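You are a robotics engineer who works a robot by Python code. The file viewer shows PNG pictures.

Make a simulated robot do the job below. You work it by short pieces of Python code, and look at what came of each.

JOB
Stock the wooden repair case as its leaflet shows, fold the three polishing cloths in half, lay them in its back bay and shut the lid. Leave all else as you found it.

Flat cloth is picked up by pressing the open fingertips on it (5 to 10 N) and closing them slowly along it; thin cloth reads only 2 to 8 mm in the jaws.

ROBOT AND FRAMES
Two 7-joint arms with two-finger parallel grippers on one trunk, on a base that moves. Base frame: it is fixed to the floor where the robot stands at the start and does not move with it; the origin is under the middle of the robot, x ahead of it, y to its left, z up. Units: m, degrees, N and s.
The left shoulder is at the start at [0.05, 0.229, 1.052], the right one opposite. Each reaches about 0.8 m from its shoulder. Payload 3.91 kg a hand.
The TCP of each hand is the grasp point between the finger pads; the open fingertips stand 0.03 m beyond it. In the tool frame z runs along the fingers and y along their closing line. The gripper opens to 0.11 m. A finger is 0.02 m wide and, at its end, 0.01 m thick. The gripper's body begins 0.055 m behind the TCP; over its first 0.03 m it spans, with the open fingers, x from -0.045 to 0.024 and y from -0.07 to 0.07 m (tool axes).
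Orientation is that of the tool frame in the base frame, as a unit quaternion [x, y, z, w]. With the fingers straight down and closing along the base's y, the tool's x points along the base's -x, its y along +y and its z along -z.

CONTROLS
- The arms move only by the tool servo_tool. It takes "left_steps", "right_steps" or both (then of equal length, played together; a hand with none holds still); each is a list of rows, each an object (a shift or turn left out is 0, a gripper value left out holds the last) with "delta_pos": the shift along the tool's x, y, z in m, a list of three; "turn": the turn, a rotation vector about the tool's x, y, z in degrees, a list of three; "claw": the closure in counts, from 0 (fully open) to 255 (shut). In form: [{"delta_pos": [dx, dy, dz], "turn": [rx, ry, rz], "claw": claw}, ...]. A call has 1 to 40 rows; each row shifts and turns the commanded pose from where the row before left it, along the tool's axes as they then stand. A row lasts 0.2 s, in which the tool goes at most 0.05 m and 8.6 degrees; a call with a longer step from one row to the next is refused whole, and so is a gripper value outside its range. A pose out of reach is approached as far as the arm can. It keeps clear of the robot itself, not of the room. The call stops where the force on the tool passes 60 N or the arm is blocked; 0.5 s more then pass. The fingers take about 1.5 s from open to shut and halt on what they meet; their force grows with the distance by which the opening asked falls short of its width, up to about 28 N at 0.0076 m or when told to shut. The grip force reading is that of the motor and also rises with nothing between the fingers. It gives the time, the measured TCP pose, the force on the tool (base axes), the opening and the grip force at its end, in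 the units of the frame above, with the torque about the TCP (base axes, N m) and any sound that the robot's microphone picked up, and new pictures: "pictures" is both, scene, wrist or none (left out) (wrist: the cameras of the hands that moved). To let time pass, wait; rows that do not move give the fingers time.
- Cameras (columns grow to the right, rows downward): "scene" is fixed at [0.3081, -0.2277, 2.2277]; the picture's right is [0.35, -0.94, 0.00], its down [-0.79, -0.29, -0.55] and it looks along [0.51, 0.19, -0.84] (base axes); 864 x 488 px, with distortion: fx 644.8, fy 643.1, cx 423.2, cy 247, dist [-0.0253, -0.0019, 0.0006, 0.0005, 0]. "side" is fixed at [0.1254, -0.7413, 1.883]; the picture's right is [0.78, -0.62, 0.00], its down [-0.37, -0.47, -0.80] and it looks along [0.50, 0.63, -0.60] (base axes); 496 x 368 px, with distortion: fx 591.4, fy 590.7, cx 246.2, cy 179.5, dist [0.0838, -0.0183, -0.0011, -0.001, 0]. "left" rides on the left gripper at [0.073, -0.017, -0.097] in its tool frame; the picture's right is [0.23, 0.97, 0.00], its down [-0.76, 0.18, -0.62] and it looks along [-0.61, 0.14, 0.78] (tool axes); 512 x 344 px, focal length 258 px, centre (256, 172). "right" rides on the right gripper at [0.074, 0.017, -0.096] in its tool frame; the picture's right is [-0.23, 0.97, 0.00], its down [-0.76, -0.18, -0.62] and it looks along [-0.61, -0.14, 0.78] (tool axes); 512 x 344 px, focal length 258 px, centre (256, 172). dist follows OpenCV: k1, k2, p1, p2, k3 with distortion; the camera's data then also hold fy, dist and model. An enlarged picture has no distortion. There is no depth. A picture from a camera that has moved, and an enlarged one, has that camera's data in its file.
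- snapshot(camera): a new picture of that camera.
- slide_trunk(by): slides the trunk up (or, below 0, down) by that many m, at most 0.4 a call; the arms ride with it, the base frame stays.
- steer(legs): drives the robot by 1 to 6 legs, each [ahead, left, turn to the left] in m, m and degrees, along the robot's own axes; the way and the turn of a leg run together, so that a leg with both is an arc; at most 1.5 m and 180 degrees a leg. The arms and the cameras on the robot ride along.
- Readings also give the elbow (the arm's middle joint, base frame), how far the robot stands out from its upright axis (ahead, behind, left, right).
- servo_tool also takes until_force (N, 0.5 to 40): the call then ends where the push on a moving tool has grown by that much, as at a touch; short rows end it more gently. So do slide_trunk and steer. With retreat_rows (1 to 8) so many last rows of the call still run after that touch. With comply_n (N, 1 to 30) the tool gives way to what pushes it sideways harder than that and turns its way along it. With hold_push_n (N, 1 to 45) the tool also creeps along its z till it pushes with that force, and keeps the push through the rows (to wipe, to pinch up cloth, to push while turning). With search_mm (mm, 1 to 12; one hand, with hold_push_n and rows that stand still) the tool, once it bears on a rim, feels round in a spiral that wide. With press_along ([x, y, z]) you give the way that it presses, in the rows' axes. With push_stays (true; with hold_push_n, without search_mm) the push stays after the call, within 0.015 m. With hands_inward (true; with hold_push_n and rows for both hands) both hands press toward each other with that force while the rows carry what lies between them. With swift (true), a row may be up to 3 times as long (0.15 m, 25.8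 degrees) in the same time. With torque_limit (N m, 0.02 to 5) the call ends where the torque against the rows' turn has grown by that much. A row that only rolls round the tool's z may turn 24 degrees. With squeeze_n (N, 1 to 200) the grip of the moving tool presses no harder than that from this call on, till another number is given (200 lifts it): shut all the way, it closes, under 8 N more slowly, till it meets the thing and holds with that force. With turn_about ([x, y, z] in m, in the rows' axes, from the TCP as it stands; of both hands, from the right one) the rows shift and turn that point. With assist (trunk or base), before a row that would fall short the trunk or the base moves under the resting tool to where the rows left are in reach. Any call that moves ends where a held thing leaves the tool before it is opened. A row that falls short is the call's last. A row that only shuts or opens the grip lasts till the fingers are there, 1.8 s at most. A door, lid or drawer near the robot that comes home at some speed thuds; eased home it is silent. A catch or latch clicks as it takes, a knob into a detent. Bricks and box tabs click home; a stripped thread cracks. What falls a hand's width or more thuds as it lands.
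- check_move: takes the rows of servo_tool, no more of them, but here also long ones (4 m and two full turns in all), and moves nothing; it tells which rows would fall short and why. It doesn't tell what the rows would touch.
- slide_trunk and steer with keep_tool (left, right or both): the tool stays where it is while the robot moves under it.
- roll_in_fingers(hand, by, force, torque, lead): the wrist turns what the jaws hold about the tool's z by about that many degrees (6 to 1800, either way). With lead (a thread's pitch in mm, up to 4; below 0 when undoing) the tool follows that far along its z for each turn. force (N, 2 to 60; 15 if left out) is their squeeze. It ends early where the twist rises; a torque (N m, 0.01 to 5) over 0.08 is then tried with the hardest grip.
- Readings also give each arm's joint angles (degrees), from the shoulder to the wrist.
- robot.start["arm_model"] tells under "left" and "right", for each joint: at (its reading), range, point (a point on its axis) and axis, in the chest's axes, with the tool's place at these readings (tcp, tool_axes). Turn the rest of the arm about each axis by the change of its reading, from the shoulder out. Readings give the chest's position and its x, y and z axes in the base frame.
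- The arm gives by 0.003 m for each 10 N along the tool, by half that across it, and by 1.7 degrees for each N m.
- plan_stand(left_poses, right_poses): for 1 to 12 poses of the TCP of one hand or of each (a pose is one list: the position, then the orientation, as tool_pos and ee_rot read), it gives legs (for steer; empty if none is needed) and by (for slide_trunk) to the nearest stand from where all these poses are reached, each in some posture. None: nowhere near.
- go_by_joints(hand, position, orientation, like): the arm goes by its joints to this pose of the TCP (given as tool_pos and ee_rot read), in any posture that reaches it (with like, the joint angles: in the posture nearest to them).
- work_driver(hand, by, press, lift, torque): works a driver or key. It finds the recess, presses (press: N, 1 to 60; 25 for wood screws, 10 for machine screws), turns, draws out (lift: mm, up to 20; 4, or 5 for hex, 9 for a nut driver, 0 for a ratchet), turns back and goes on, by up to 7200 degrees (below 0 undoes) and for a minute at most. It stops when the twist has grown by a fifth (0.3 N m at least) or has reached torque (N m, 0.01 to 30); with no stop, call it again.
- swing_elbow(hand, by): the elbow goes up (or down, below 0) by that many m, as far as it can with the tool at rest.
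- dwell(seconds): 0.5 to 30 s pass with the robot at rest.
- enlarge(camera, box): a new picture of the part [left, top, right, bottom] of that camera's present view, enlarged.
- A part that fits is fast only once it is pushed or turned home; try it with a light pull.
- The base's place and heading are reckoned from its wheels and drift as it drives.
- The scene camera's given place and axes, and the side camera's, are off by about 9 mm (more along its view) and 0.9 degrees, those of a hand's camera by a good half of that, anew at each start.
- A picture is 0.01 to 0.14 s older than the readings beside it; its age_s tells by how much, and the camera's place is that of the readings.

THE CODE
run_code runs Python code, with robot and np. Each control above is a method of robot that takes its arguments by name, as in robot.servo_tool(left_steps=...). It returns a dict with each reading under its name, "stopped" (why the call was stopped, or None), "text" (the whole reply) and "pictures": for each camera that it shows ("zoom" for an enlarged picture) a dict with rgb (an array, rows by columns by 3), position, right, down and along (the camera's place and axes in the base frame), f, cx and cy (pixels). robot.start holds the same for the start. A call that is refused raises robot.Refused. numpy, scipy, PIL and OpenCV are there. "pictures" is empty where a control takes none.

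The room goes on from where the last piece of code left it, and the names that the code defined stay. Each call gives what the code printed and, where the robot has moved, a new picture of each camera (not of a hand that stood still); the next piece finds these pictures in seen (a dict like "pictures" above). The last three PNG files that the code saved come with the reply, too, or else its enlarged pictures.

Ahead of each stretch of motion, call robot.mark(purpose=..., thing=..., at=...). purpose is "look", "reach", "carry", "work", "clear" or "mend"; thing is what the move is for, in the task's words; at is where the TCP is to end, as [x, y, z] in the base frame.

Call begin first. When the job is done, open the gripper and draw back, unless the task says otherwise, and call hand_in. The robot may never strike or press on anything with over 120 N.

Request:
begin()

```text
The code runs in /workdir/runs/start0.
time: 0.0
left_tool_pos: [0.4361, 0.3049, 1.2128]
left_ee_rot: [-0.002, 1.0, -0.002, 0.004]
left_wrist_force: [0.0, 0.0, 0.0]
left_wrist_torque: [0.0, 0.0, 0.0]
left_width: 0.1099
left_grasp_force: 0.1
left_joint angles: [-23.6, 146.2, 43.4, 68.7, 136.9, -109.0, 20.7]
left_elbow: [0.1689, 0.3899, 1.2891]
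right_tool_pos: [0.4164, -0.0276, 1.2645]
right_ee_rot: [-0.001, 1.0, 0.001, 0.005]
right_wrist_force: [0.0, 0.0, 0.0]
right_wrist_torque: [0.0, 0.0, 0.0]
right_width: 0.1099
right_grasp_force: 0.0
right_joint angles: [147.8, -0.4, -115.5, 45.1, -32.4, 115.1, -134.7]
right_elbow: [0.2217, -0.209, 1.3101]
trunk travel left (down, up): [-0.272, 0.231]
robot x, y, heading: [0.0, 0.0027, -0.2]
stands out: [0.48, 0.3, 0.46, 0.3]
chest position: [-0.0002, -0.0, 1.0522]
chest axes: [[1.0, 0.0, 0.0], [0.0, 1.0, 0.0], [0.0, 0.0, 1.0]]
at 0 s; pictures: scene, right, left, side
```

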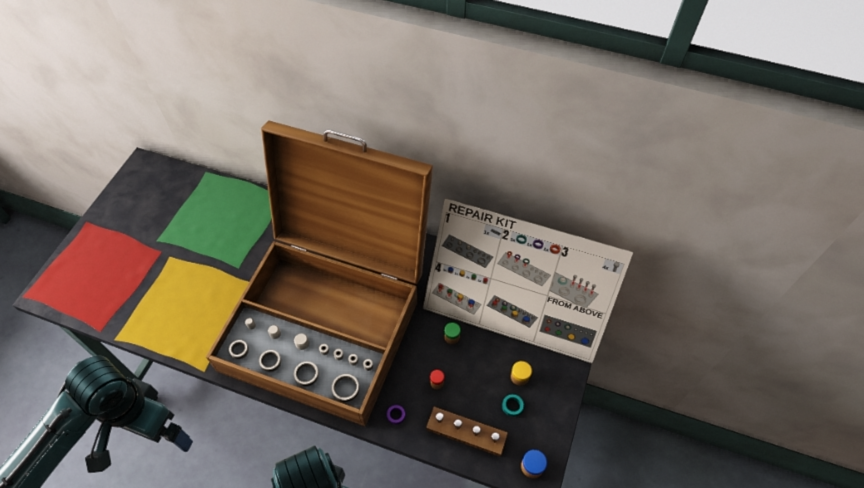

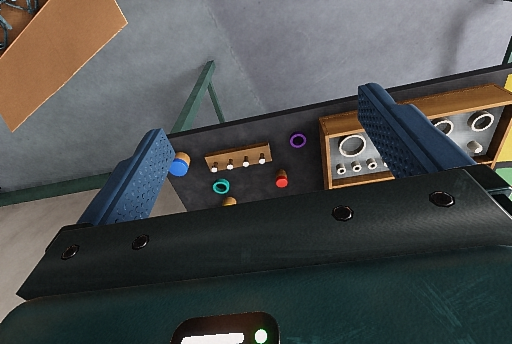

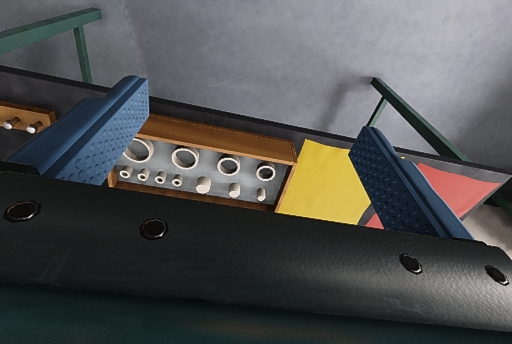

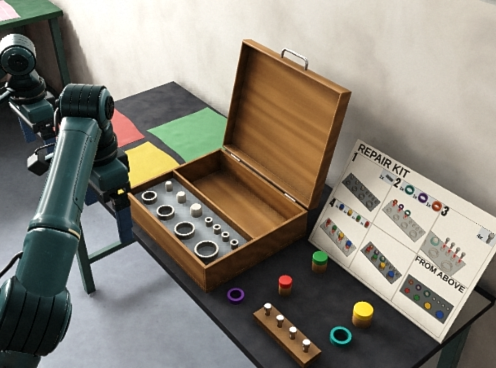

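```python
from PIL import Image
import os
print(robot.start.keys())
print(robot.start['arm_model'])
def save(p,name):
    Image.fromarray(p['rgb']).save(name)
r=robot.enlarge(camera='scene',box=[420,190,640,370]); save(r['pictures']['zoom'],'a.png'); print(r['pictures']['zoom']['rgb'].shape)
r=robot.enlarge(camera='side',box=[300,130,496,350]); save(r['pictures']['zoom'],'b.png');print(r['pictures']['zoom']['rgb'].shape)
r=robot.enlarge(camera='scene',box=[370,300,590,488]); save(r['pictures']['zoom'],'c.png')
print(r['text'])
print({k:v for k,v in r['pictures']['zoom'].items() if k!='rgb'})
```

```text
dict_keys(['stopped', 'text', 'time', 'left_tool_pos', 'left_ee_rot', 'left_wrist_force', 'left_wrist_torque', 'left_width', 'left_grasp_force', 'left_joint angles', 'left_elbow', 'right_tool_pos', 'right_ee_rot', 'right_wrist_force', 'right_wrist_torque', 'right_width', 'right_grasp_force', 'right_joint angles', 'right_elbow', 'trunk travel left (down, up)', 'robot x, y, heading', 'stands out', 'chest position', 'chest axes', 'pictures', 'arm_model'])
{'left': {'at': [-23.59, 146.17, 43.4, 68.74, 136.87, -108.97, 20.74], 'range': [[-66.0, 170.0], [-23.0, 147.0], [-147.0, 147.0], [2.0, 144.0], [-164.0, 164.0], [-115.0, 115.0], [-172.0, 172.0]], 'point': [[0.05, 0.1646, 0.0], [0.05, 0.229, 0.0], [0.0809, 0.2808, 0.0708], [0.1694, 0.3902, 0.2372], [0.2545, 0.373, 0.2828], [0.4348, 0.3057, 0.3505], [0.4352, 0.3055, 0.2955]], 'axis': [[0.0, -1.0, 0.0], [0.9164, 0.0, -0.4002], [-0.3324, -0.5568, -0.7612], [0.4678, 0.6035, -0.6457], [-0.8838, 0.33, -0.3318], [-0.3502, -0.9367, 0.0011], [-0.0062, 0.0035, 1.0]], 'slides': [False, False, False, False, False, False, False], 'tcp': [0.436, 0.305, 0.1605], 'tool_axes': [[-1.0, -0.0043, -0.0062], [-0.0042, 1.0, -0.0035], [0.0062, -0.0035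, -1.0]]}, 'right': {'at': [147.83, -0.42, -115.5, 45.1, -32.4, 115.07, -134.66], 'range': [[-66.0, 170.0], [-23.0, 147.0], [-147.0, 147.0], [2.0, 144.0], [-164.0, 164.0], [-115.0, 115.0], [-172.0, 172.0]], 'point': [[0.05, -0.1646, 0.0], [0.05, -0.229, 0.0], [0.0995, -0.2283, 0.0787], [0.2223, -0.2087, 0.2577], [0.2853, -0.1594, 0.3144], [0.4142, -0.028, 0.4023], [0.4147, -0.0279, 0.3474]], 'axis': [[0.0, -1.0, 0.0], [0.8465, 0.0, -0.5324], [0.5324, 0.0073, 0.8464], [-0.7657, 0.4306, 0.4779], [0.6315, 0.6445, 0.4311], [-0.712, 0.7021, -0.0066], [0.0104, 0.0012, -0.9999]], 'slides': [False, False, False, False, False, False, False], 'tcp': [0.4162, -0.0277, 0.2124], 'tool_axes': [[-0.9999, -0.0011, -0.0105], [-0.0011, 1.0, 0.0012], [0.0104, 0.0012, -0.9999]]}}
(486, 864, 3)
(369, 496, 3)
2.57 times; it has an f, cx and cy of its own
{'position': array([ 0.3081, -0.2277,  2.2277]), 'right': array([ 0.3468, -0.9379,  0.    ]), 'down': array([-0.786 , -0.2907, -0.5456]), 'along': array([ 0.5117,  0.1892, -0.8381]), 'f': 1654.2, 'cx': 285.6, 'cy': -136.3, 'age_s': 0.131}
at 0 s; pictures: a.png, b.png, c.png
```

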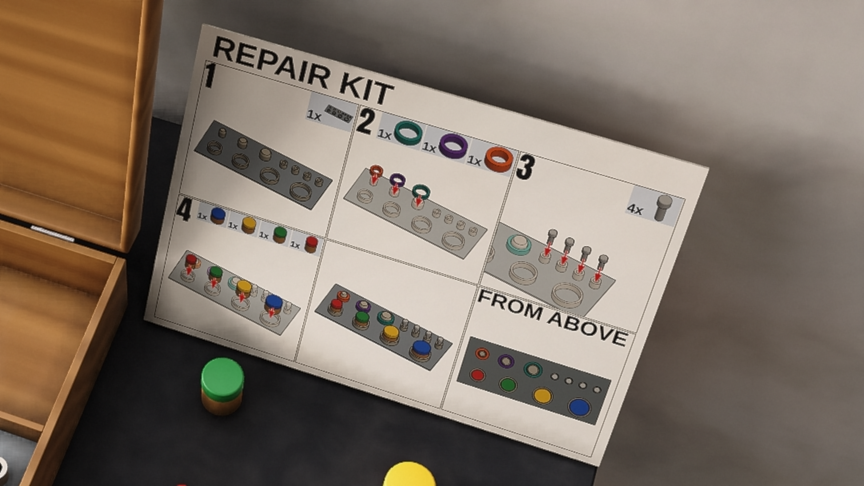

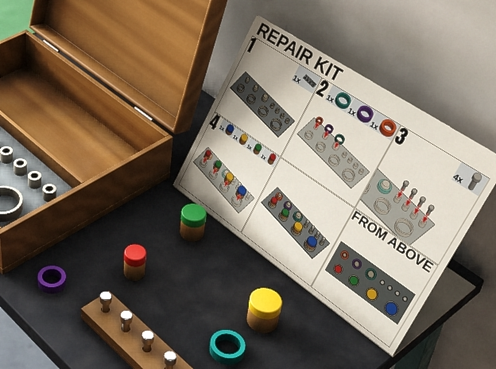

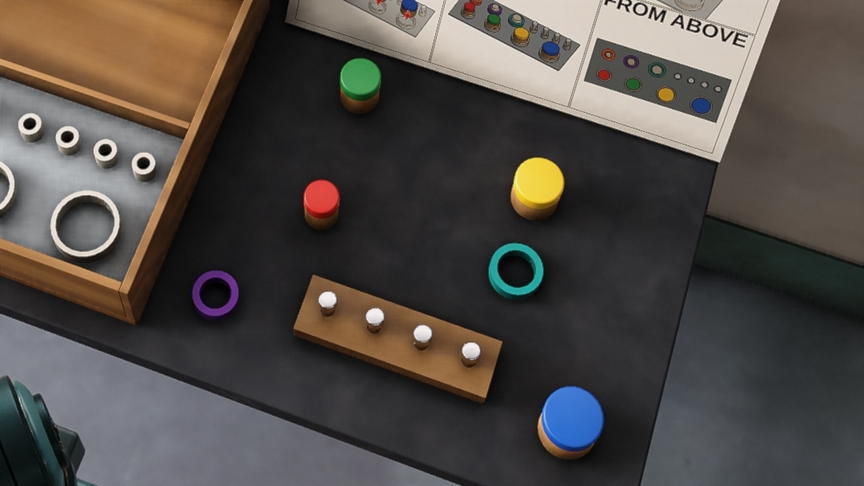

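```python
r=robot.enlarge(camera='scene',box=[190,230,430,430]); save(r['pictures']['zoom'],'a.png')
r=robot.enlarge(camera='scene',box=[0,130,300,390]); save(r['pictures']['zoom'],'b.png')
r=robot.enlarge(camera='scene',box=[490,220,570,300]); save(r['pictures']['zoom'],'c.png')
```

```text
at 0 s; pictures: a.png, b.png, c.png
```

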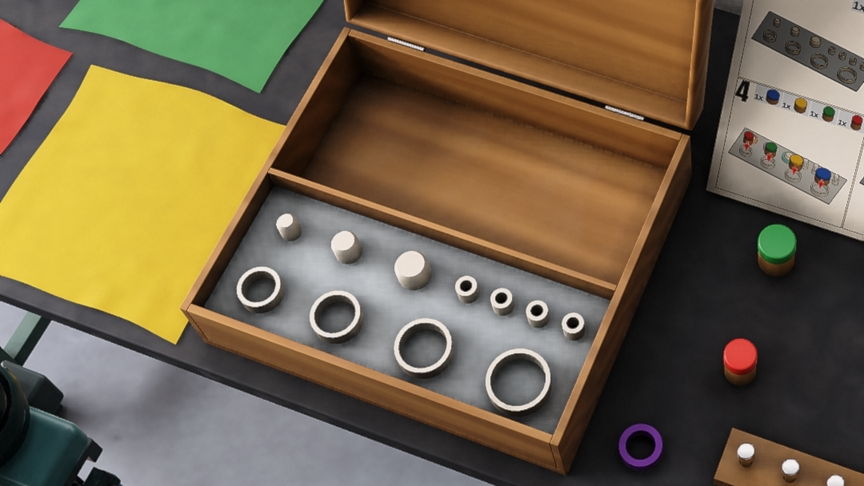

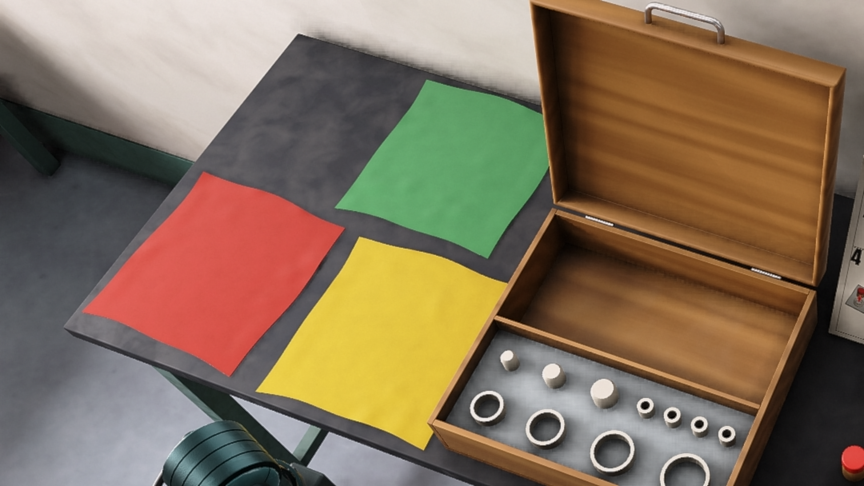

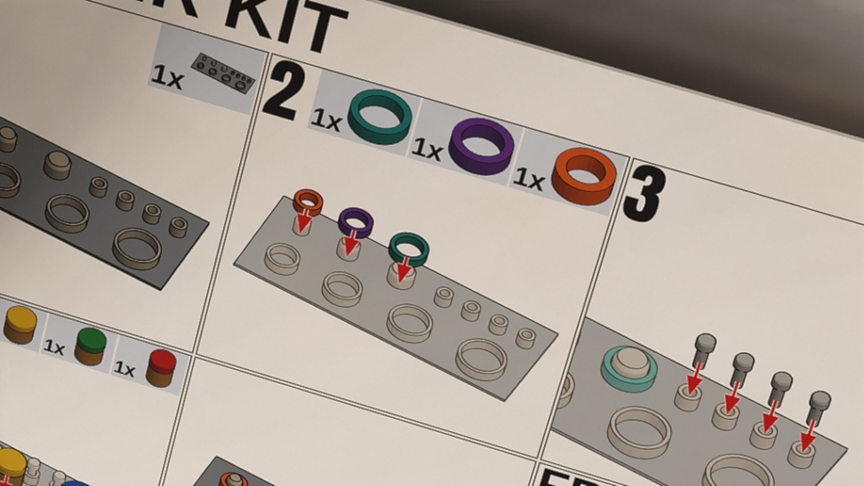

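```python
r=robot.enlarge(camera='side',box=[100,120,320,300]); save(r['pictures']['zoom'],'a.png')
r=robot.enlarge(camera='right',box=[150,90,400,230]); save(r['pictures']['zoom'],'b.png')
r=robot.enlarge(camera='left',box=[90,90,370,240]); save(r['pictures']['zoom'],'c.png')
```

```text
at 0 s; pictures: a.png, b.png, c.png
```

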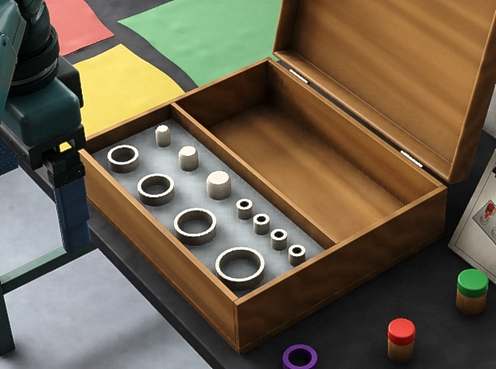

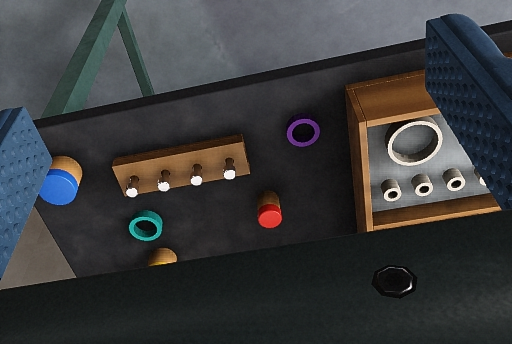

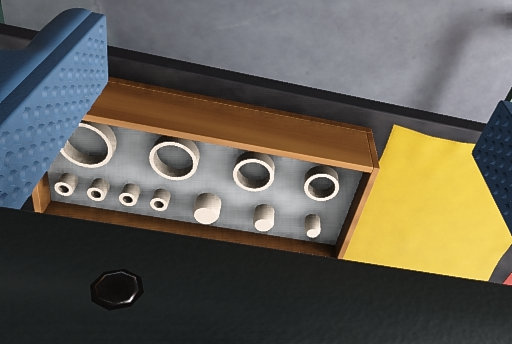

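```python
r=robot.enlarge(camera='scene',box=[425,255,545,335]); save(r['pictures']['zoom'],'a.png')
r=robot.enlarge(camera='scene',box=[520,250,630,365]); save(r['pictures']['zoom'],'b.png')
r=robot.enlarge(camera='scene',box=[420,195,520,275]); save(r['pictures']['zoom'],'c.png')
```

```text
at 0 s; pictures: a.png, b.png, c.png
```

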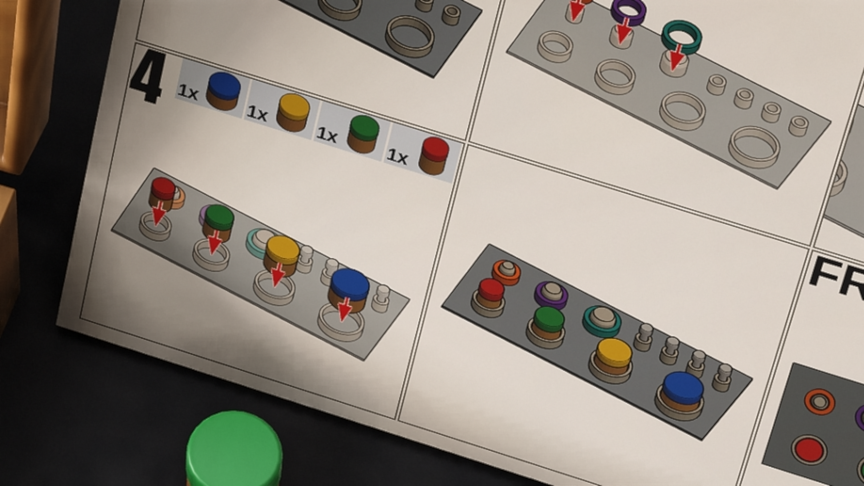

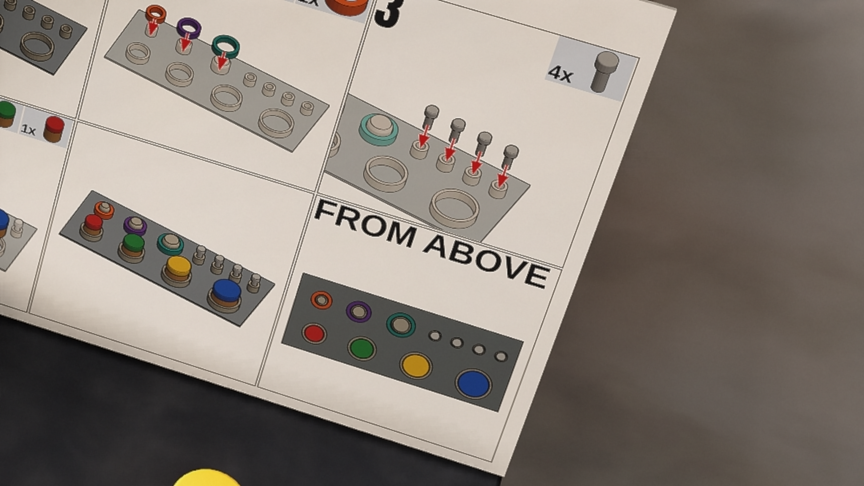

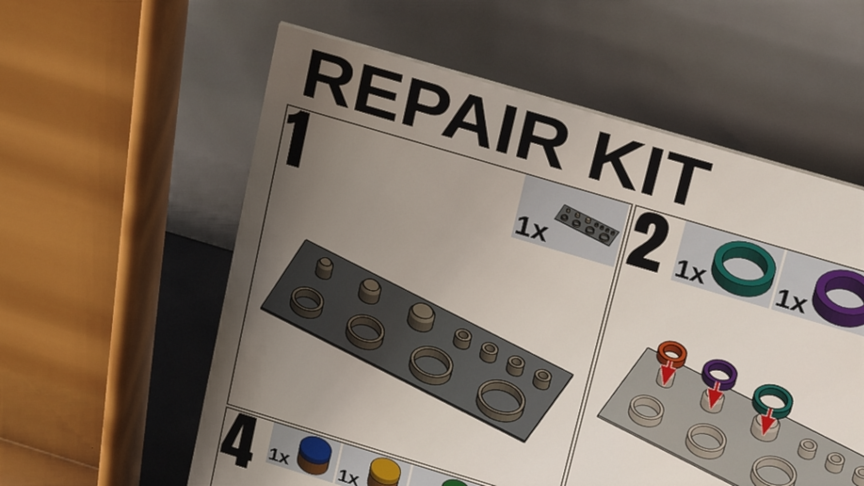

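```python
r=robot.enlarge(camera='right',box=[0,0,200,150]); save(r['pictures']['zoom'],'a.png')
r=robot.enlarge(camera='side',box=[0,0,200,150]); save(r['pictures']['zoom'],'b.png')
r=robot.enlarge(camera='side',box=[210,230,400,368]); save(r['pictures']['zoom'],'c.png')
```

```text
at 0 s; pictures: a.png, b.png, c.png
```

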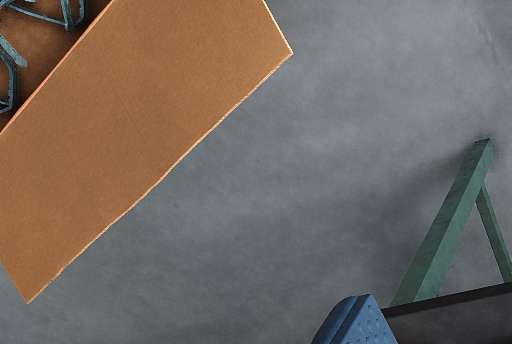

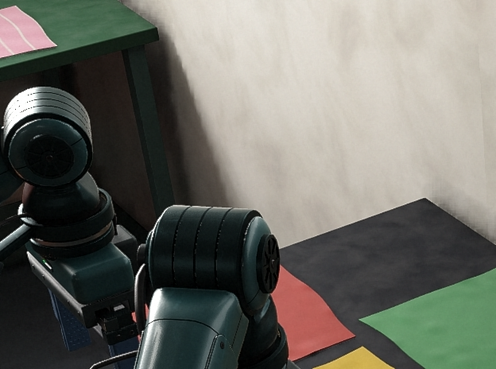

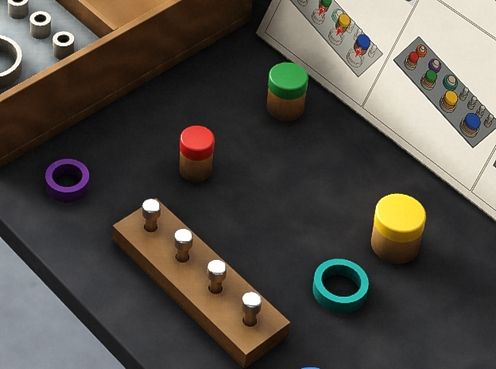

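```python
import cv2, time
from scipy.spatial.transform import Rotation as Rot
from scipy.optimize import least_squares
np.set_printoptions(precision=4,suppress=True,linewidth=150)
S0=robot.start['pictures']
for k,p in S0.items(): print(k,{a:b for a,b in p.items() if a!='rgb'},p['rgb'].shape)
def ray(p,u,v):
    if 'dist' in p and p['dist'] is not None:
        K=np.array([[p['f'],0,p['cx']],[0,p.get('fy',p['f']),p['cy']],[0,0,1.]])
        x,y=cv2.undistortPoints(np.array([[[u,v]]],float),K,np.array(p['dist'],float))[0,0]
    else:
        x=(u-p['cx'])/p['f'];y=(v-p['cy'])/p['f']
    d=x*np.array(p['right'])+y*np.array(p['down'])+np.array(p['along'])
    return np.array(p['position'],float),d/np.linalg.norm(d)
def proj(p,X):
    X=np.atleast_2d(X)-np.array(p['position'])
    c=np.stack([X@np.array(p['right']),X@np.array(p['down']),X@np.array(p['along'])],1)
    if 'dist' in p and p['dist'] is not None:
        K=np.array([[p['f'],0,p['cx']],[0,p.get('fy',p['f']),p['cy']],[0,0,1.]])
        return cv2.projectPoints(c,np.zeros(3),np.zeros(3),K,np.array(p['dist'],float))[0][:,0]
    return np.stack([p['f']*c[:,0]/c[:,2]+p['cx'],p['f']*c[:,1]/c[:,2]+p['cy']],1)
def onz(p,u,v,z):
    o,d=ray(p,u,v); return o+d*(z-o[2])/d[2]
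def tri(*obs):
    A=np.zeros((3,3));b=np.zeros(3);R=[]
    for p,u,v in obs:
        o,d=ray(p,u,v);M=np.eye(3)-np.outer(d,d);A+=M;b+=M@o;R.append((o,M))
    X=np.linalg.solve(A,b)
    return X,[round(float(np.linalg.norm(M@(X-o))),4) for o,M in R]
sc,sd,rr,ll=S0['scene'],S0['side'],S0['right'],S0['left']
print('purple',tri((sc,396.5,413),(sd,236,295),(rr,298,140.5)))
print('teal',tri((sc,513,404),(sd,341,335),(rr,221.5,186.5)))
print('red',tri((sc,437,376),(sd,286,280.5),(rr,282,183)))
print('green',tri((sc,452,329),(sd,320,256)))
print('yellow',tri((sc,521,369),(sd,363,309)))
print('blue',tri((sc,534,461),(rr,179,168)))
print('bigcup',tri((sc,345,386),(sd,207,249),(rr,352,145),(ll,138,149)))
print('smallcup',tri((sc,238,347),(sd,149.5,195.5),(ll,266,172)))
print('table BL',tri((sc,137,148),(sd,173,81)))
print('lidTL',tri((sc,262,126),(sd,243,42)))
print('lidTR',tri((sc,429,171),(sd,343,94)))
```

```text
scene {'position': array([ 0.3081, -0.2277,  2.2277]), 'right': array([ 0.3468, -0.9379,  0.    ]), 'down': array([-0.786 , -0.2907, -0.5456]), 'along': array([ 0.5117,  0.1892, -0.8381]), 'f': 644.8, 'cx': 423.2, 'cy': 247.0, 'fy': 643.1, 'dist': array([-0.0253, -0.0019,  0.0006,  0.0005,  0.    ]), 'model': 'radial', 'age_s': 0.131} (488, 864, 3)
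right {'position': array([ 0.3405, -0.0106,  1.3605]), 'right': array([0.226 , 0.9741, 0.0033]), 'down': array([ 0.7553, -0.1773,  0.631 ]), 'along': array([ 0.6152, -0.1402, -0.7757]), 'f': 258.5, 'cx': 256.0, 'cy': 172.0, 'age_s': 0.126} (344, 512, 3)
left {'position': array([0.3618, 0.2879, 1.3106]), 'right': array([-0.2314,  0.9729, -0.0053]), 'down': array([0.757 , 0.1835, 0.6272]), 'along': array([ 0.611 ,  0.1411, -0.7789]), 'f': 258.5, 'cx': 256.0, 'cy': 172.0, 'age_s': 0.126} (344, 512, 3)
side {'position': array([ 0.1254, -0.7413,  1.883 ]), 'right': array([ 0.784 , -0.6208,  0.    ]), 'down': array([-0.3733, -0.4715, -0.799 ]), 'along': array([ 0.496 ,  0.6264, -0.6014]), 'f': 591.4, 'cx': 246.2, 'cy': 179.5, 'fy': 590.7, 'dist': array([ 0.0838, -0.0183, -0.0011, -0.001 ,  0.    ]), 'model': 'radial', 'age_s': 0.132} (368, 496, 3)
purple (array([0.7091, 0.0092, 0.821 ]), [0.0273, 0.0162, 0.0131])
teal (array([ 0.8227, -0.2255,  0.813 ]), [0.0285, 0.0186, 0.0148])
red (array([ 0.8142, -0.0493,  0.848 ]), [0.0259, 0.0172, 0.0118])
green (array([ 0.9175, -0.0568,  0.8886]), [0.0206, 0.0206])
yellow (array([ 0.8794, -0.2301,  0.8855]), [0.0209, 0.0209])
blue (array([ 0.7463, -0.3292,  0.7707]), [0.0041, 0.0041])
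bigcup (array([0.7061, 0.1235, 0.8817]), [0.0267, 0.015, 0.0107, 0.0079])
smallcup (array([0.7073, 0.3865, 0.8841]), [0.0247, 0.0171, 0.0126])
table BL (array([1.1543, 0.961 , 0.8614]), [0.0209, 0.0209])
lidTL (array([1.0673, 0.431 , 1.2245]), [0.0209, 0.0209])
lidTR (array([1.0679, 0.0581, 1.2289]), [0.0225, 0.0225])
at 0 s; pictures: none, as the robot has not moved
```

```python
t=time.time()
Z={}
for nm,cam,box in [('s1','scene',[0,244,432,488]),('s2','scene',[432,244,864,488]),('s3','scene',[0,0,432,244])]:
    Z[nm]=robot.enlarge(camera=cam,box=box)['pictures']['zoom']; save(Z[nm],nm+'.png')
print(time.time()-t)
```

```text
2.5104548931121826
at 0 s; pictures: s1.png, s2.png, s3.png
```

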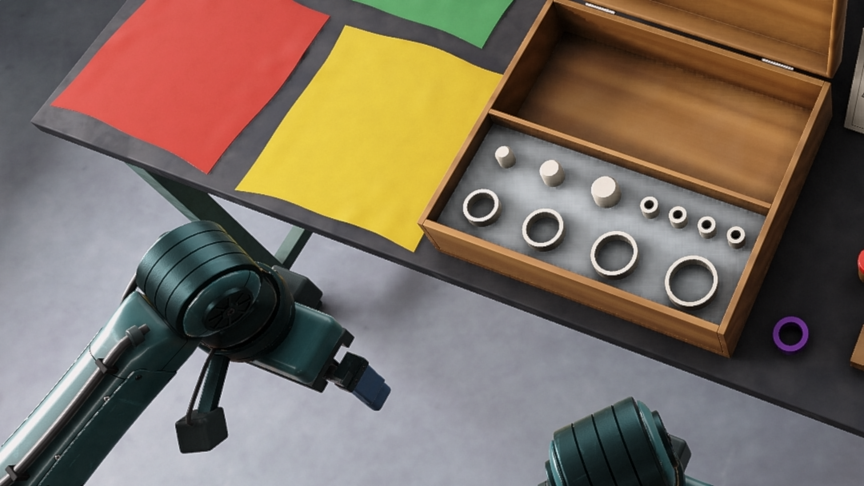

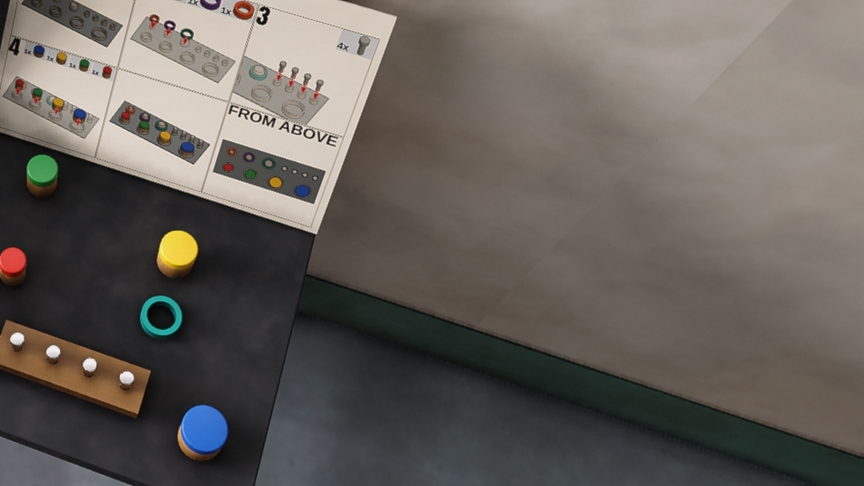

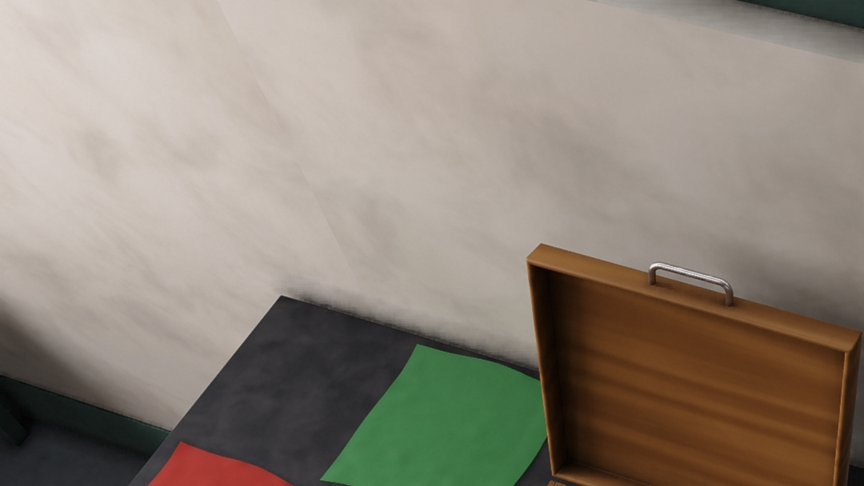

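```python
def zoom(cam,box): return robot.enlarge(camera=cam,box=box)['pictures']['zoom']
Z['scA']=zoom('scene',[190,230,430,430]); Z['scB']=zoom('scene',[370,300,590,488]); Z['scC']=zoom('scene',[0,130,300,390])
Z['sdA']=zoom('side',[100,120,320,300]); Z['sdB']=zoom('side',[210,230,400,368]); Z['sdC']=zoom('side',[300,130,496,350]); Z['sdD']=zoom('side',[0,0,200,150])
Z['scL']=zoom('scene',[420,190,640,370])
Z['rA']=zoom('right',[150,90,400,230]); Z['lA']=zoom('left',[90,90,370,240])
Z['sdE']=zoom('side',[200,20,380,155])
Z['scE']=zoom('scene',[240,105,460,235])
def big(p,name,s=2,pts=None,grid=True):
    im=cv2.resize(p['rgb'],None,fx=s,fy=s,interpolation=cv2.INTER_CUBIC)
    if pts is not None:
        for q in np.atleast_2d(pts):
            if np.all(np.abs(q)<5000): cv2.drawMarker(im,(int(round((q[0]+.5)*s-.5)),int(round((q[1]+.5)*s-.5))),(255,0,255),cv2.MARKER_CROSS,9,1)
    Image.fromarray(im).save(name)
big(Z['sdE'],'a.png');save(Z['scE'],'b.png');big(Z['sdA'],'c.png')
```

```text
at 0 s; pictures: a.png, b.png, c.png
```

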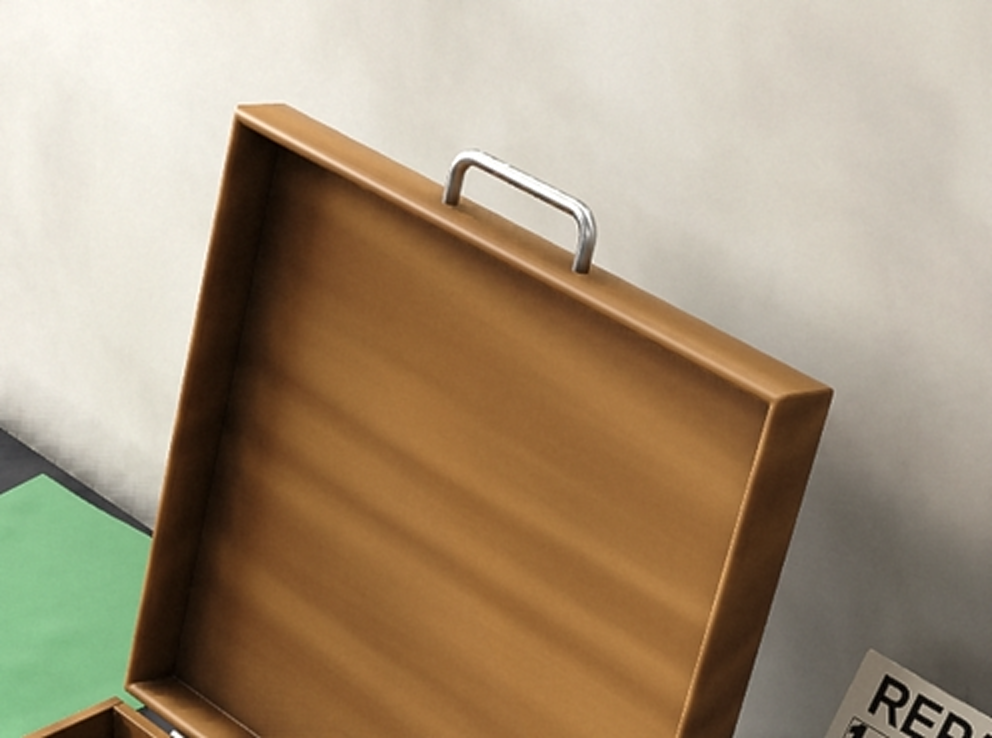

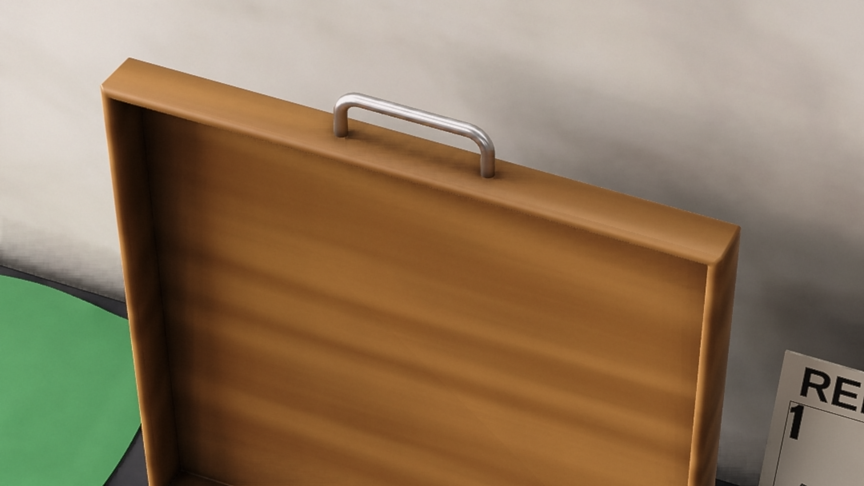

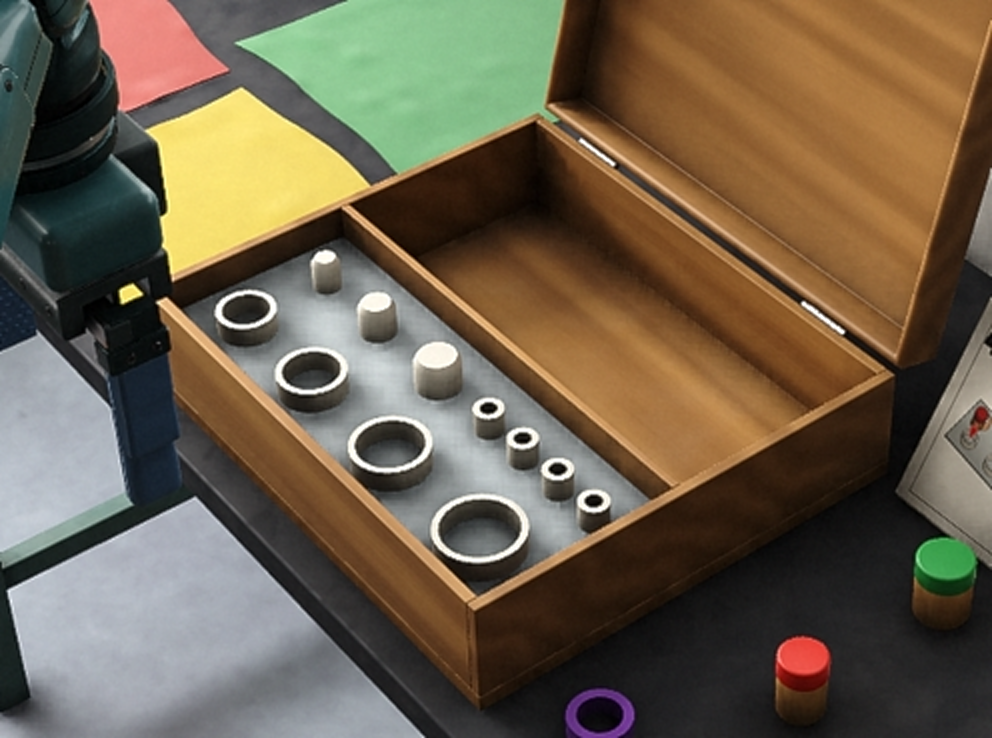

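```python
CAMOF={'sc':'scene','s1':'scene','s2':'scene','s3':'scene','sd':'side','rA':'right','lA':'left'}
def camof(k): return CAMOF[k[:2]]
h=lambda u,v:((u-.5)/2,(v-.5)/2)
OBS={
'cup1':[('scA',259,287),('sdA',*h(246,310)),('lA',322,182)],
'cup2':[('scA',335.5,314.5),('sdA',*h(311,371)),('lA',253.5,173)],
'cup3':[('scA',423,346),('sdA',*h(390,445)),('lA',173,160)],
'cup4':[('scA',518,380),('sdA',*h(479,528)),('rA',415,142)],
'peg1':[('scA',285.5,220),('sdA',*h(325,257))],
'peg2':[('scA',344,241),('sdA',*h(376,302))],
'peg3':[('scA',411,264.5),('sdA',*h(437,355)),('lA',206,215)],
'so1':[('scA',466,285.5),('sdA',*h(488.5,408)),('lA',158,204)],
'so2':[('scA',501,298),('sdA',*h(523,437)),('lA',127.5,199),('rA',456,183)],
'so3':[('scA',537,310.5),('sdA',*h(558,467)),('lA',96,194),('rA',423.5,188.5)],
'so4':[('scA',573.5,323),('sdA',*h(594,500)),('lA',63,188.5),('rA',391,193.5)],
'purple':[('scA',640.5,444),('scB',215.5,292.5),('sdB',67,175),('rA',303,133)],
'teal':[('scB',516,268),('sdB',341,280.5),('rA',145,227)],
'red':[('scB',322,196),('sdB',197,139),('rA',269.5,216)],
'green':[('scB',360.5,76),('sdB',288,76)],
'yellow':[('scB',539,179),('sdB',400,212)],
'blue':[('scB',573.5,415),('rA',58,188)],
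'pin1':[('scB',327,299.5),('sdB',151,206),('rA',229.5,174)],
'pin2':[('scB',374.5,316),('sdB',183.5,236),('rA',196,180)],
'pin3':[('scB',422.5,333),('sdB',217,267.5),('rA',163.5,186)],
'pin4':[('scB',471,350.5),('sdB',251.5,300),('rA',131.5,192)],
'cFR':[('scA',562,449),('sdA',*h(475,607)),('rA',356,90)],
'cFRb':[('scA',567,474),('sdA',*h(481,710))],
'cFL':[('scA',181,309),('lA',380,168)],
'cBR':[('scA',691,136),('sdA',*h(894,374))],
'cBL':[('scA',347,28),('sdA',*h(538,114))],
'yBL':[('scC',358,237),('sdA',*h(242,87))],
'yFR':[('scC',424,450),('lA',394,125)],
'gFL':[('scC',335,208),('sdA',*h(235,43))],
'gBL':[('scC',427,80),('sdE',*h(45,474))],
'rBR':[('scC',344,228),('sdA',*h(229,70))],
'tBL':[('scC',299,34),('sdD',425,198)],
'lidTLo':[('scE',128,58),('sdE',*h(284,104))],
'lidTRo':[('scE',740,227),('sdE',*h(833,391))],
'lidTLi':[('scE',102,86),('sdE',*h(236,108))],
'lidTRi':[('scE',720,258),('sdE',*h(778,400))],
'hL':[('scE',340,134),('sdE',*h(451,201))],
'hR':[('scE',487,175),('sdE',*h(580,270))],
'lfTL':[('scL',203,24),('sdE',*h(871,648))],
'lfTR':[('scL',709,168),('sdC',471,143)],
'lfBR':[('scL',598,466),('sdC',392,357)],
'lfBL':[('scL',144,320),('sdC',173,185)],
}
OBS['cFR']=OBS['cFR'][:2]
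def corr(p,x):
    q=dict(p);R=Rot.from_rotvec(x[3:6]).as_matrix()
    q['position']=np.array(p['position'])+x[:3]
    for a in('right','down','along'): q[a]=R@np.array(p[a])
    return q
cams=['scene','side','right','left'];names=list(OBS)
X0=np.array([tri(*[(Z[k],u,v) for k,u,v in OBS[n]])[0] for n in names])
groups=[['cup1','cup2','cup3','cup4'],['so1','so2','so3','so4'],['peg1','peg2','peg3'],['pin1','pin2','pin3','pin4'],['cFR','cFL','cBR','cBL'],['yBL','yFR','gFL','gBL','rBR','tBL','cFRb','lfBR','lfBL'],['lidTLo','lidTRo'],['lidTLi','lidTRi'],['lfTL','lfTR'],['purple','teal']]
def res(x,det=False):
    C={c:x[6*i:6*i+6] for i,c in enumerate(cams)};X=dict(zip(names,x[24:].reshape(-1,3)));r=[]
    P={k:corr(Z[k],C[camof(k)]) for k in Z}
    for n in names:
        for k,u,v in OBS[n]:
            e=proj(P[k],X[n])[0]-[u,v]; r+=list(e/1.0)
            if det and np.abs(e).max()>1.5: print(n,k,e)
    for c in cams:
        s=1 if c in('scene','side') else .55
        r+=list(C[c][:3]/(.006*s))+list(C[c][3:]/np.radians(.6*s))
    for g in groups:
        z=np.array([X[n][2] for n in g]); r+=list((z-z.mean())/.001)
    r+=list((X['cFR']-X['cFRb'])[:2]/.001)
    return np.array(r)
s=least_squares(res,np.r_[np.zeros(24),X0.ravel()],loss='soft_l1')
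res(s.x,True)
CC={c:s.x[6*i:6*i+6] for i,c in enumerate(cams)};W=dict(zip(names,s.x[24:].reshape(-1,3)))
for c in cams: print(c,CC[c][:3],np.degrees(CC[c][3:]))
for n in names: print(n,W[n])
```

```text
cup1 lA [-0.1309  3.6565]
teal rA [0.0232 1.5053]
cFR scA [-1.9894 -1.7304]
cFRb scA [0.7417 1.555 ]
lidTRi sdE [ 3.5651 -1.1715]
lfTL sdE [-0.9169 -1.8402]
lfTR scL [-1.7276 -0.0841]
lfTR sdC [34.4196 14.2164]
scene [-0.0044  0.0065 -0.0139] [0.5185 0.8324 0.3676]
side [ 0.0021 -0.0046  0.005 ] [-0.4147  0.1795  0.0246]
right [-0.0024 -0.0007  0.0049] [-0.2451 -0.2288  0.1218]
left [ 0.0035  0.0005 -0.003 ] [ 0.3606  0.0507 -0.1886]
cup1 [0.6939 0.3876 0.8842]
cup2 [0.6945 0.3082 0.8844]
cup3 [0.6954 0.2191 0.8846]
cup4 [0.6962 0.126  0.8844]
peg1 [0.7601 0.3936 0.8937]
peg2 [0.76   0.3317 0.8937]
peg3 [0.7606 0.2625 0.8937]
so1 [0.7606 0.2064 0.8889]
so2 [0.761  0.1711 0.8888]
so3 [0.7613 0.1355 0.8888]
so4 [0.7613 0.0992 0.8888]
purple [0.6985 0.0122 0.8204]
teal [ 0.8087 -0.2232  0.8198]
red [ 0.8008 -0.0473  0.8492]
green [ 0.9191 -0.0417  0.852 ]
yellow [ 0.8805 -0.2193  0.8514]
blue [ 0.7    -0.3012  0.84  ]
pin1 [ 0.7163 -0.083   0.8529]
pin2 [ 0.7168 -0.1248  0.8528]
pin3 [ 0.7172 -0.1665  0.8526]
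pin4 [ 0.7174 -0.2081  0.8526]
cFR [0.6504 0.0638 0.8954]
cFRb [0.6509 0.0648 0.8118]
cFL [0.6473 0.4395 0.8951]
cBR [0.9754 0.0676 0.8954]
cBL [0.9715 0.4396 0.8953]
yBL [0.8783 0.7173 0.8116]
yFR [0.637  0.4663 0.8118]
gFL [0.908  0.7753 0.8117]
gBL [1.157  0.774  0.8118]
rBR [0.8837 0.7443 0.8117]
tBL [1.1673 1.0118 0.8117]
lidTLo [1.0875 0.4433 1.2035]
lidTRo [1.0906 0.0696 1.2032]
lidTLi [1.0583 0.443  1.2097]
lidTRi [1.0616 0.0707 1.2092]
hL [1.0724 0.3004 1.2094]
hR [1.0732 0.2115 1.209 ]
lfTL [1.1099 0.0467 1.0768]
lfTR [ 1.1119 -0.3629  1.0784]
lfBR [ 0.9696 -0.3664  0.8114]
lfBL [0.9657 0.0487 0.8118]
at 0 s; pictures: none, as the robot has not moved
```

```python
Z['scF']=zoom('scene',[450,405,594,488]); Z['scG']=zoom('scene',[380,315,540,425]); Z['scH']=zoom('scene',[230,235,420,350])
save(Z['scF'],'a.png');save(Z['scG'],'b.png');save(Z['scH'],'c.png')
```

```text
at 0 s; pictures: a.png, b.png, c.png
```

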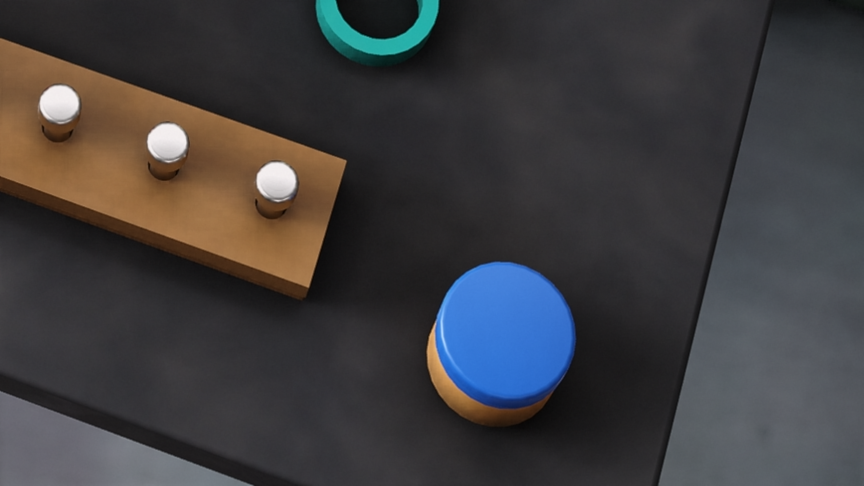

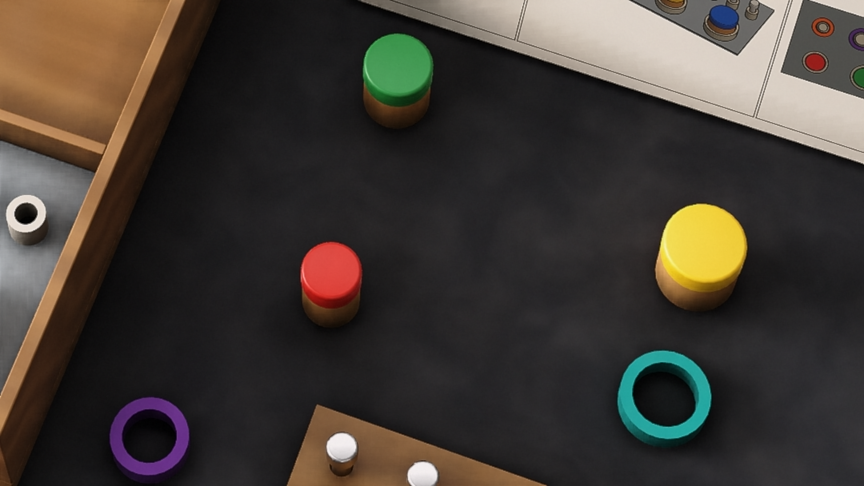

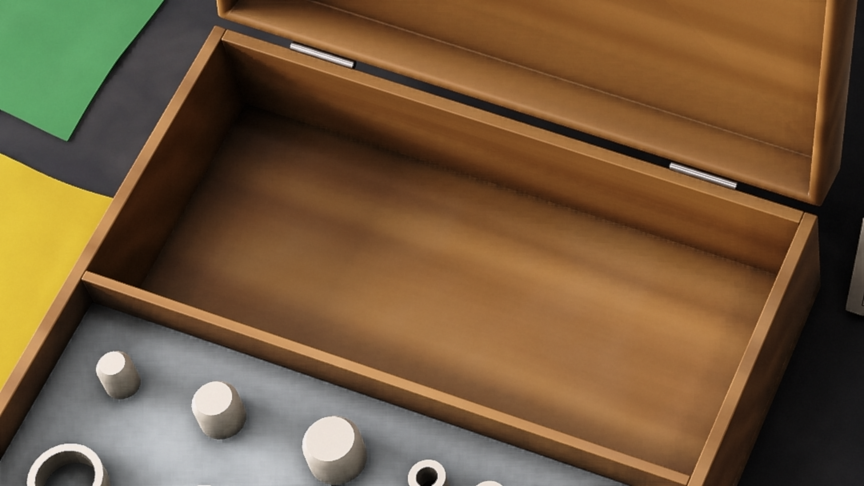

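```python
def cz(k): return corr(Z[k],CC[camof(k)])
def dia(k,u0,u1,v,z):
    p=cz(k);return round(float(np.linalg.norm(onz(p,u0,v,z)-onz(p,u1,v,z))),4)
print('purple',dia('scG',110,190,436,.822),dia('scG',123,177,436,.822))
print('teal',dia('scG',618,711,395,.822),dia('scG',632,697,395,.822))
print('red',dia('scG',301,362,272,.85),'green',dia('scG',363,433,66,.85),'yellow',dia('scG',661,747,243,.85),'blue',dia('scF',437,576,332,.85))
print('blue pos',onz(cz('scF'),507,329,.851))
print('pin head',dia('scF',256,299,181,.853))
print('pegs top',dia('scH',98,125,362,.894),dia('scH',193,231,398,.894),dia('scH',308,356,438,.894))
print('pegs base',dia('scH',101,140,380,.87),dia('scH',196,246,415,.87),dia('scH',305,367,455,.87))
print('sock',dia('scG',7,46,214,.889),dia('scG',15,37,214,.889))
for n,(a,b,c,d,v) in dict(c1=(236,282,242,276,287),c2=(310,361,316,355,314),c3=(394,452,400,446,346),c4=(485,551,491,545,380)).items(): print(n,dia('scA',a,b,v,.8844),dia('scA',c,d,v,.8844))
p=cz('scC')
for n,pts in dict(red=[(83,313),(204,172),(344,228),(230,376)],yel=[(256,391),(358,237),(424,450),(505,281)],grn=[(335,208),(427,80),(488,258),(541,103)],table=[(64,327),(299,34)]).items():
    print(n,[onz(p,u,v,.812)[:2] for u,v in pts])
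print('table right',onz(cz('scF'),659,485,.81),onz(cz('scF'),773,2,.81),'front',onz(cz('scF'),0,378,.81),onz(cz('scF'),255,484,.81))
p=cz('scH')
print('bay top inner',[onz(p,u,v,.895) for u,v in [(224,38),(803,221),(690,474),(88,271)]])
print('bay floor',tri((p,246,107),(cz('sdA'),*h(541,203))))
print('divider L',tri((p,86,274),(cz('sdA'),*h(346,206))),tri((p,689,478),(cz('sdA'),*h(675,487))))
print('plate corner',tri((p,90,302),(cz('sdA'),*h(343,236))))
print('hinge',tri((p,322,54),(cz('sdA'),*h(598,152))),tri((p,703,175),(cz('sdA'),*h(823,317))))
print('handle',tri((cz('scE'),415,113),(cz('sdE'),*h(527,180))))
print('block',[onz(cz('scB'),u,v,.826) for u,v in [(314,275),(503,341),(485,397),(294,328)]])
print('block h',tri((cz('scB'),503,341),(cz('sdB'),290,322)))
print(robot.start['text'])
```

```text
purple 0.04 0.027
teal 0.0466 0.0326
red 0.0308 green 0.0368 yellow 0.0435 blue 0.0495
blue pos [ 0.6957 -0.3009  0.851 ]
pin head 0.0156
pegs top 0.0146 0.0204 0.0255
pegs base 0.0214 0.0272 0.0334
sock 0.0194 0.011
c1 0.0427 0.0316
c2 0.0468 0.0358
c3 0.0525 0.0416
c4 0.0589 0.0482
red [array([0.6456, 1.0004]), array([0.8953, 0.9893]), array([0.8834, 0.7441]), array([0.6367, 0.7571])]
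yel [array([0.6307, 0.7125]), array([0.8775, 0.7173]), array([0.6364, 0.4659]), array([0.8864, 0.4895])]
grn [array([0.9078, 0.7749]), array([1.1556, 0.7735]), array([0.9104, 0.5294]), array([1.1759, 0.5888])]
table [array([0.6194, 1.0103]), array([1.1671, 1.0114])]
table right [ 0.6735 -0.3689  0.81  ] [ 0.8621 -0.3663  0.81  ] front [ 0.6259 -0.1348  0.81  ] [ 0.6231 -0.233   0.81  ]
bay top inner [array([0.9663, 0.4336, 0.895 ]), array([0.9697, 0.0746, 0.895 ]), array([0.808 , 0.0756, 0.895 ]), array([0.8043, 0.4326, 0.895 ])]
bay floor (array([0.9658, 0.4346, 0.8201]), [0.0014, 0.0014])
divider L (array([0.8027, 0.4338, 0.893 ]), [0.0003, 0.0003]) (array([0.8066, 0.0768, 0.8899]), [0.0012, 0.0012])
plate corner (array([0.798 , 0.435 , 0.8683]), [0.0004, 0.0004])
hinge (array([0.9758, 0.3748, 0.8957]), [0.0, 0.0]) (array([0.9772, 0.1375, 0.896 ]), [0.0001, 0.0001])
handle (array([1.0794, 0.2549, 1.2355]), [0.0005, 0.0005])
block [array([ 0.7402, -0.0626,  0.826 ]), array([ 0.7422, -0.2307,  0.826 ]), array([ 0.6927, -0.23  ,  0.826 ]), array([ 0.6913, -0.0626,  0.826 ])]
block h (array([ 0.7418, -0.2306,  0.8273]), [0.0001, 0.0001])
time: 0.0
left_tool_pos: [0.4361, 0.3049, 1.2128]
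left_ee_rot: [-0.002, 1.0, -0.002, 0.004]
left_wrist_force: [0.0, 0.0, 0.0]
left_wrist_torque: [0.0, 0.0, 0.0]
left_width: 0.1099
left_grasp_force: 0.1
left_joint angles: [-23.6, 146.2, 43.4, 68.7, 136.9, -109.0, 20.7]
left_elbow: [0.1689, 0.3899, 1.2891]
right_tool_pos: [0.4164, -0.0276, 1.2645]
right_ee_rot: [-0.001, 1.0, 0.001, 0.005]
right_wrist_force: [0.0, 0.0, 0.0]
right_wrist_torque: [0.0, 0.0, 0.0]
right_width: 0.1099
right_grasp_force: 0.0
right_joint angles: [147.8, -0.4, -115.5, 45.1, -32.4, 115.1, -134.7]
right_elbow: [0.2217, -0.209, 1.3101]
trunk travel left (down, up): [-0.272, 0.231]
robot x, y, heading: [0.0, 0.0027, -0.2]
stands out: [0.48, 0.3, 0.46, 0.3]
chest position: [-0.0002, -0.0, 1.0522]
chest axes: [[1.0, 0.0, 0.0], [0.0, 1.0, 0.0], [0.0, 0.0, 1.0]]
at 0 s; pictures: none, as the robot has not moved
```

```python
p=zoom('scene',[10,160,290,380]); g=p['rgb'].astype(float).sum(2)
gl=cv2.GaussianBlur(g,(0,0),1.5); d=gl/cv2.GaussianBlur(g,(0,0),12)
Image.fromarray(np.clip(128+(d-1)*1500,0,255).astype(np.uint8)).save('a.png')
big(robot.start['pictures']['left'],'b.png');big(robot.start['pictures']['right'],'c.png')
print(onz(ll,371,79,0),onz(rr,211,62,0),onz(ll,88,82,0), onz(cz('s1'),280,272,0))
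```

```text
[0.6686 0.949  0.    ] [ 0.6718 -0.3157  0.    ] [ 1.0183 -0.4441  0.    ] [0.7084 1.0763 0.    ]
at 0 s; pictures: a.png, b.png, c.png
```

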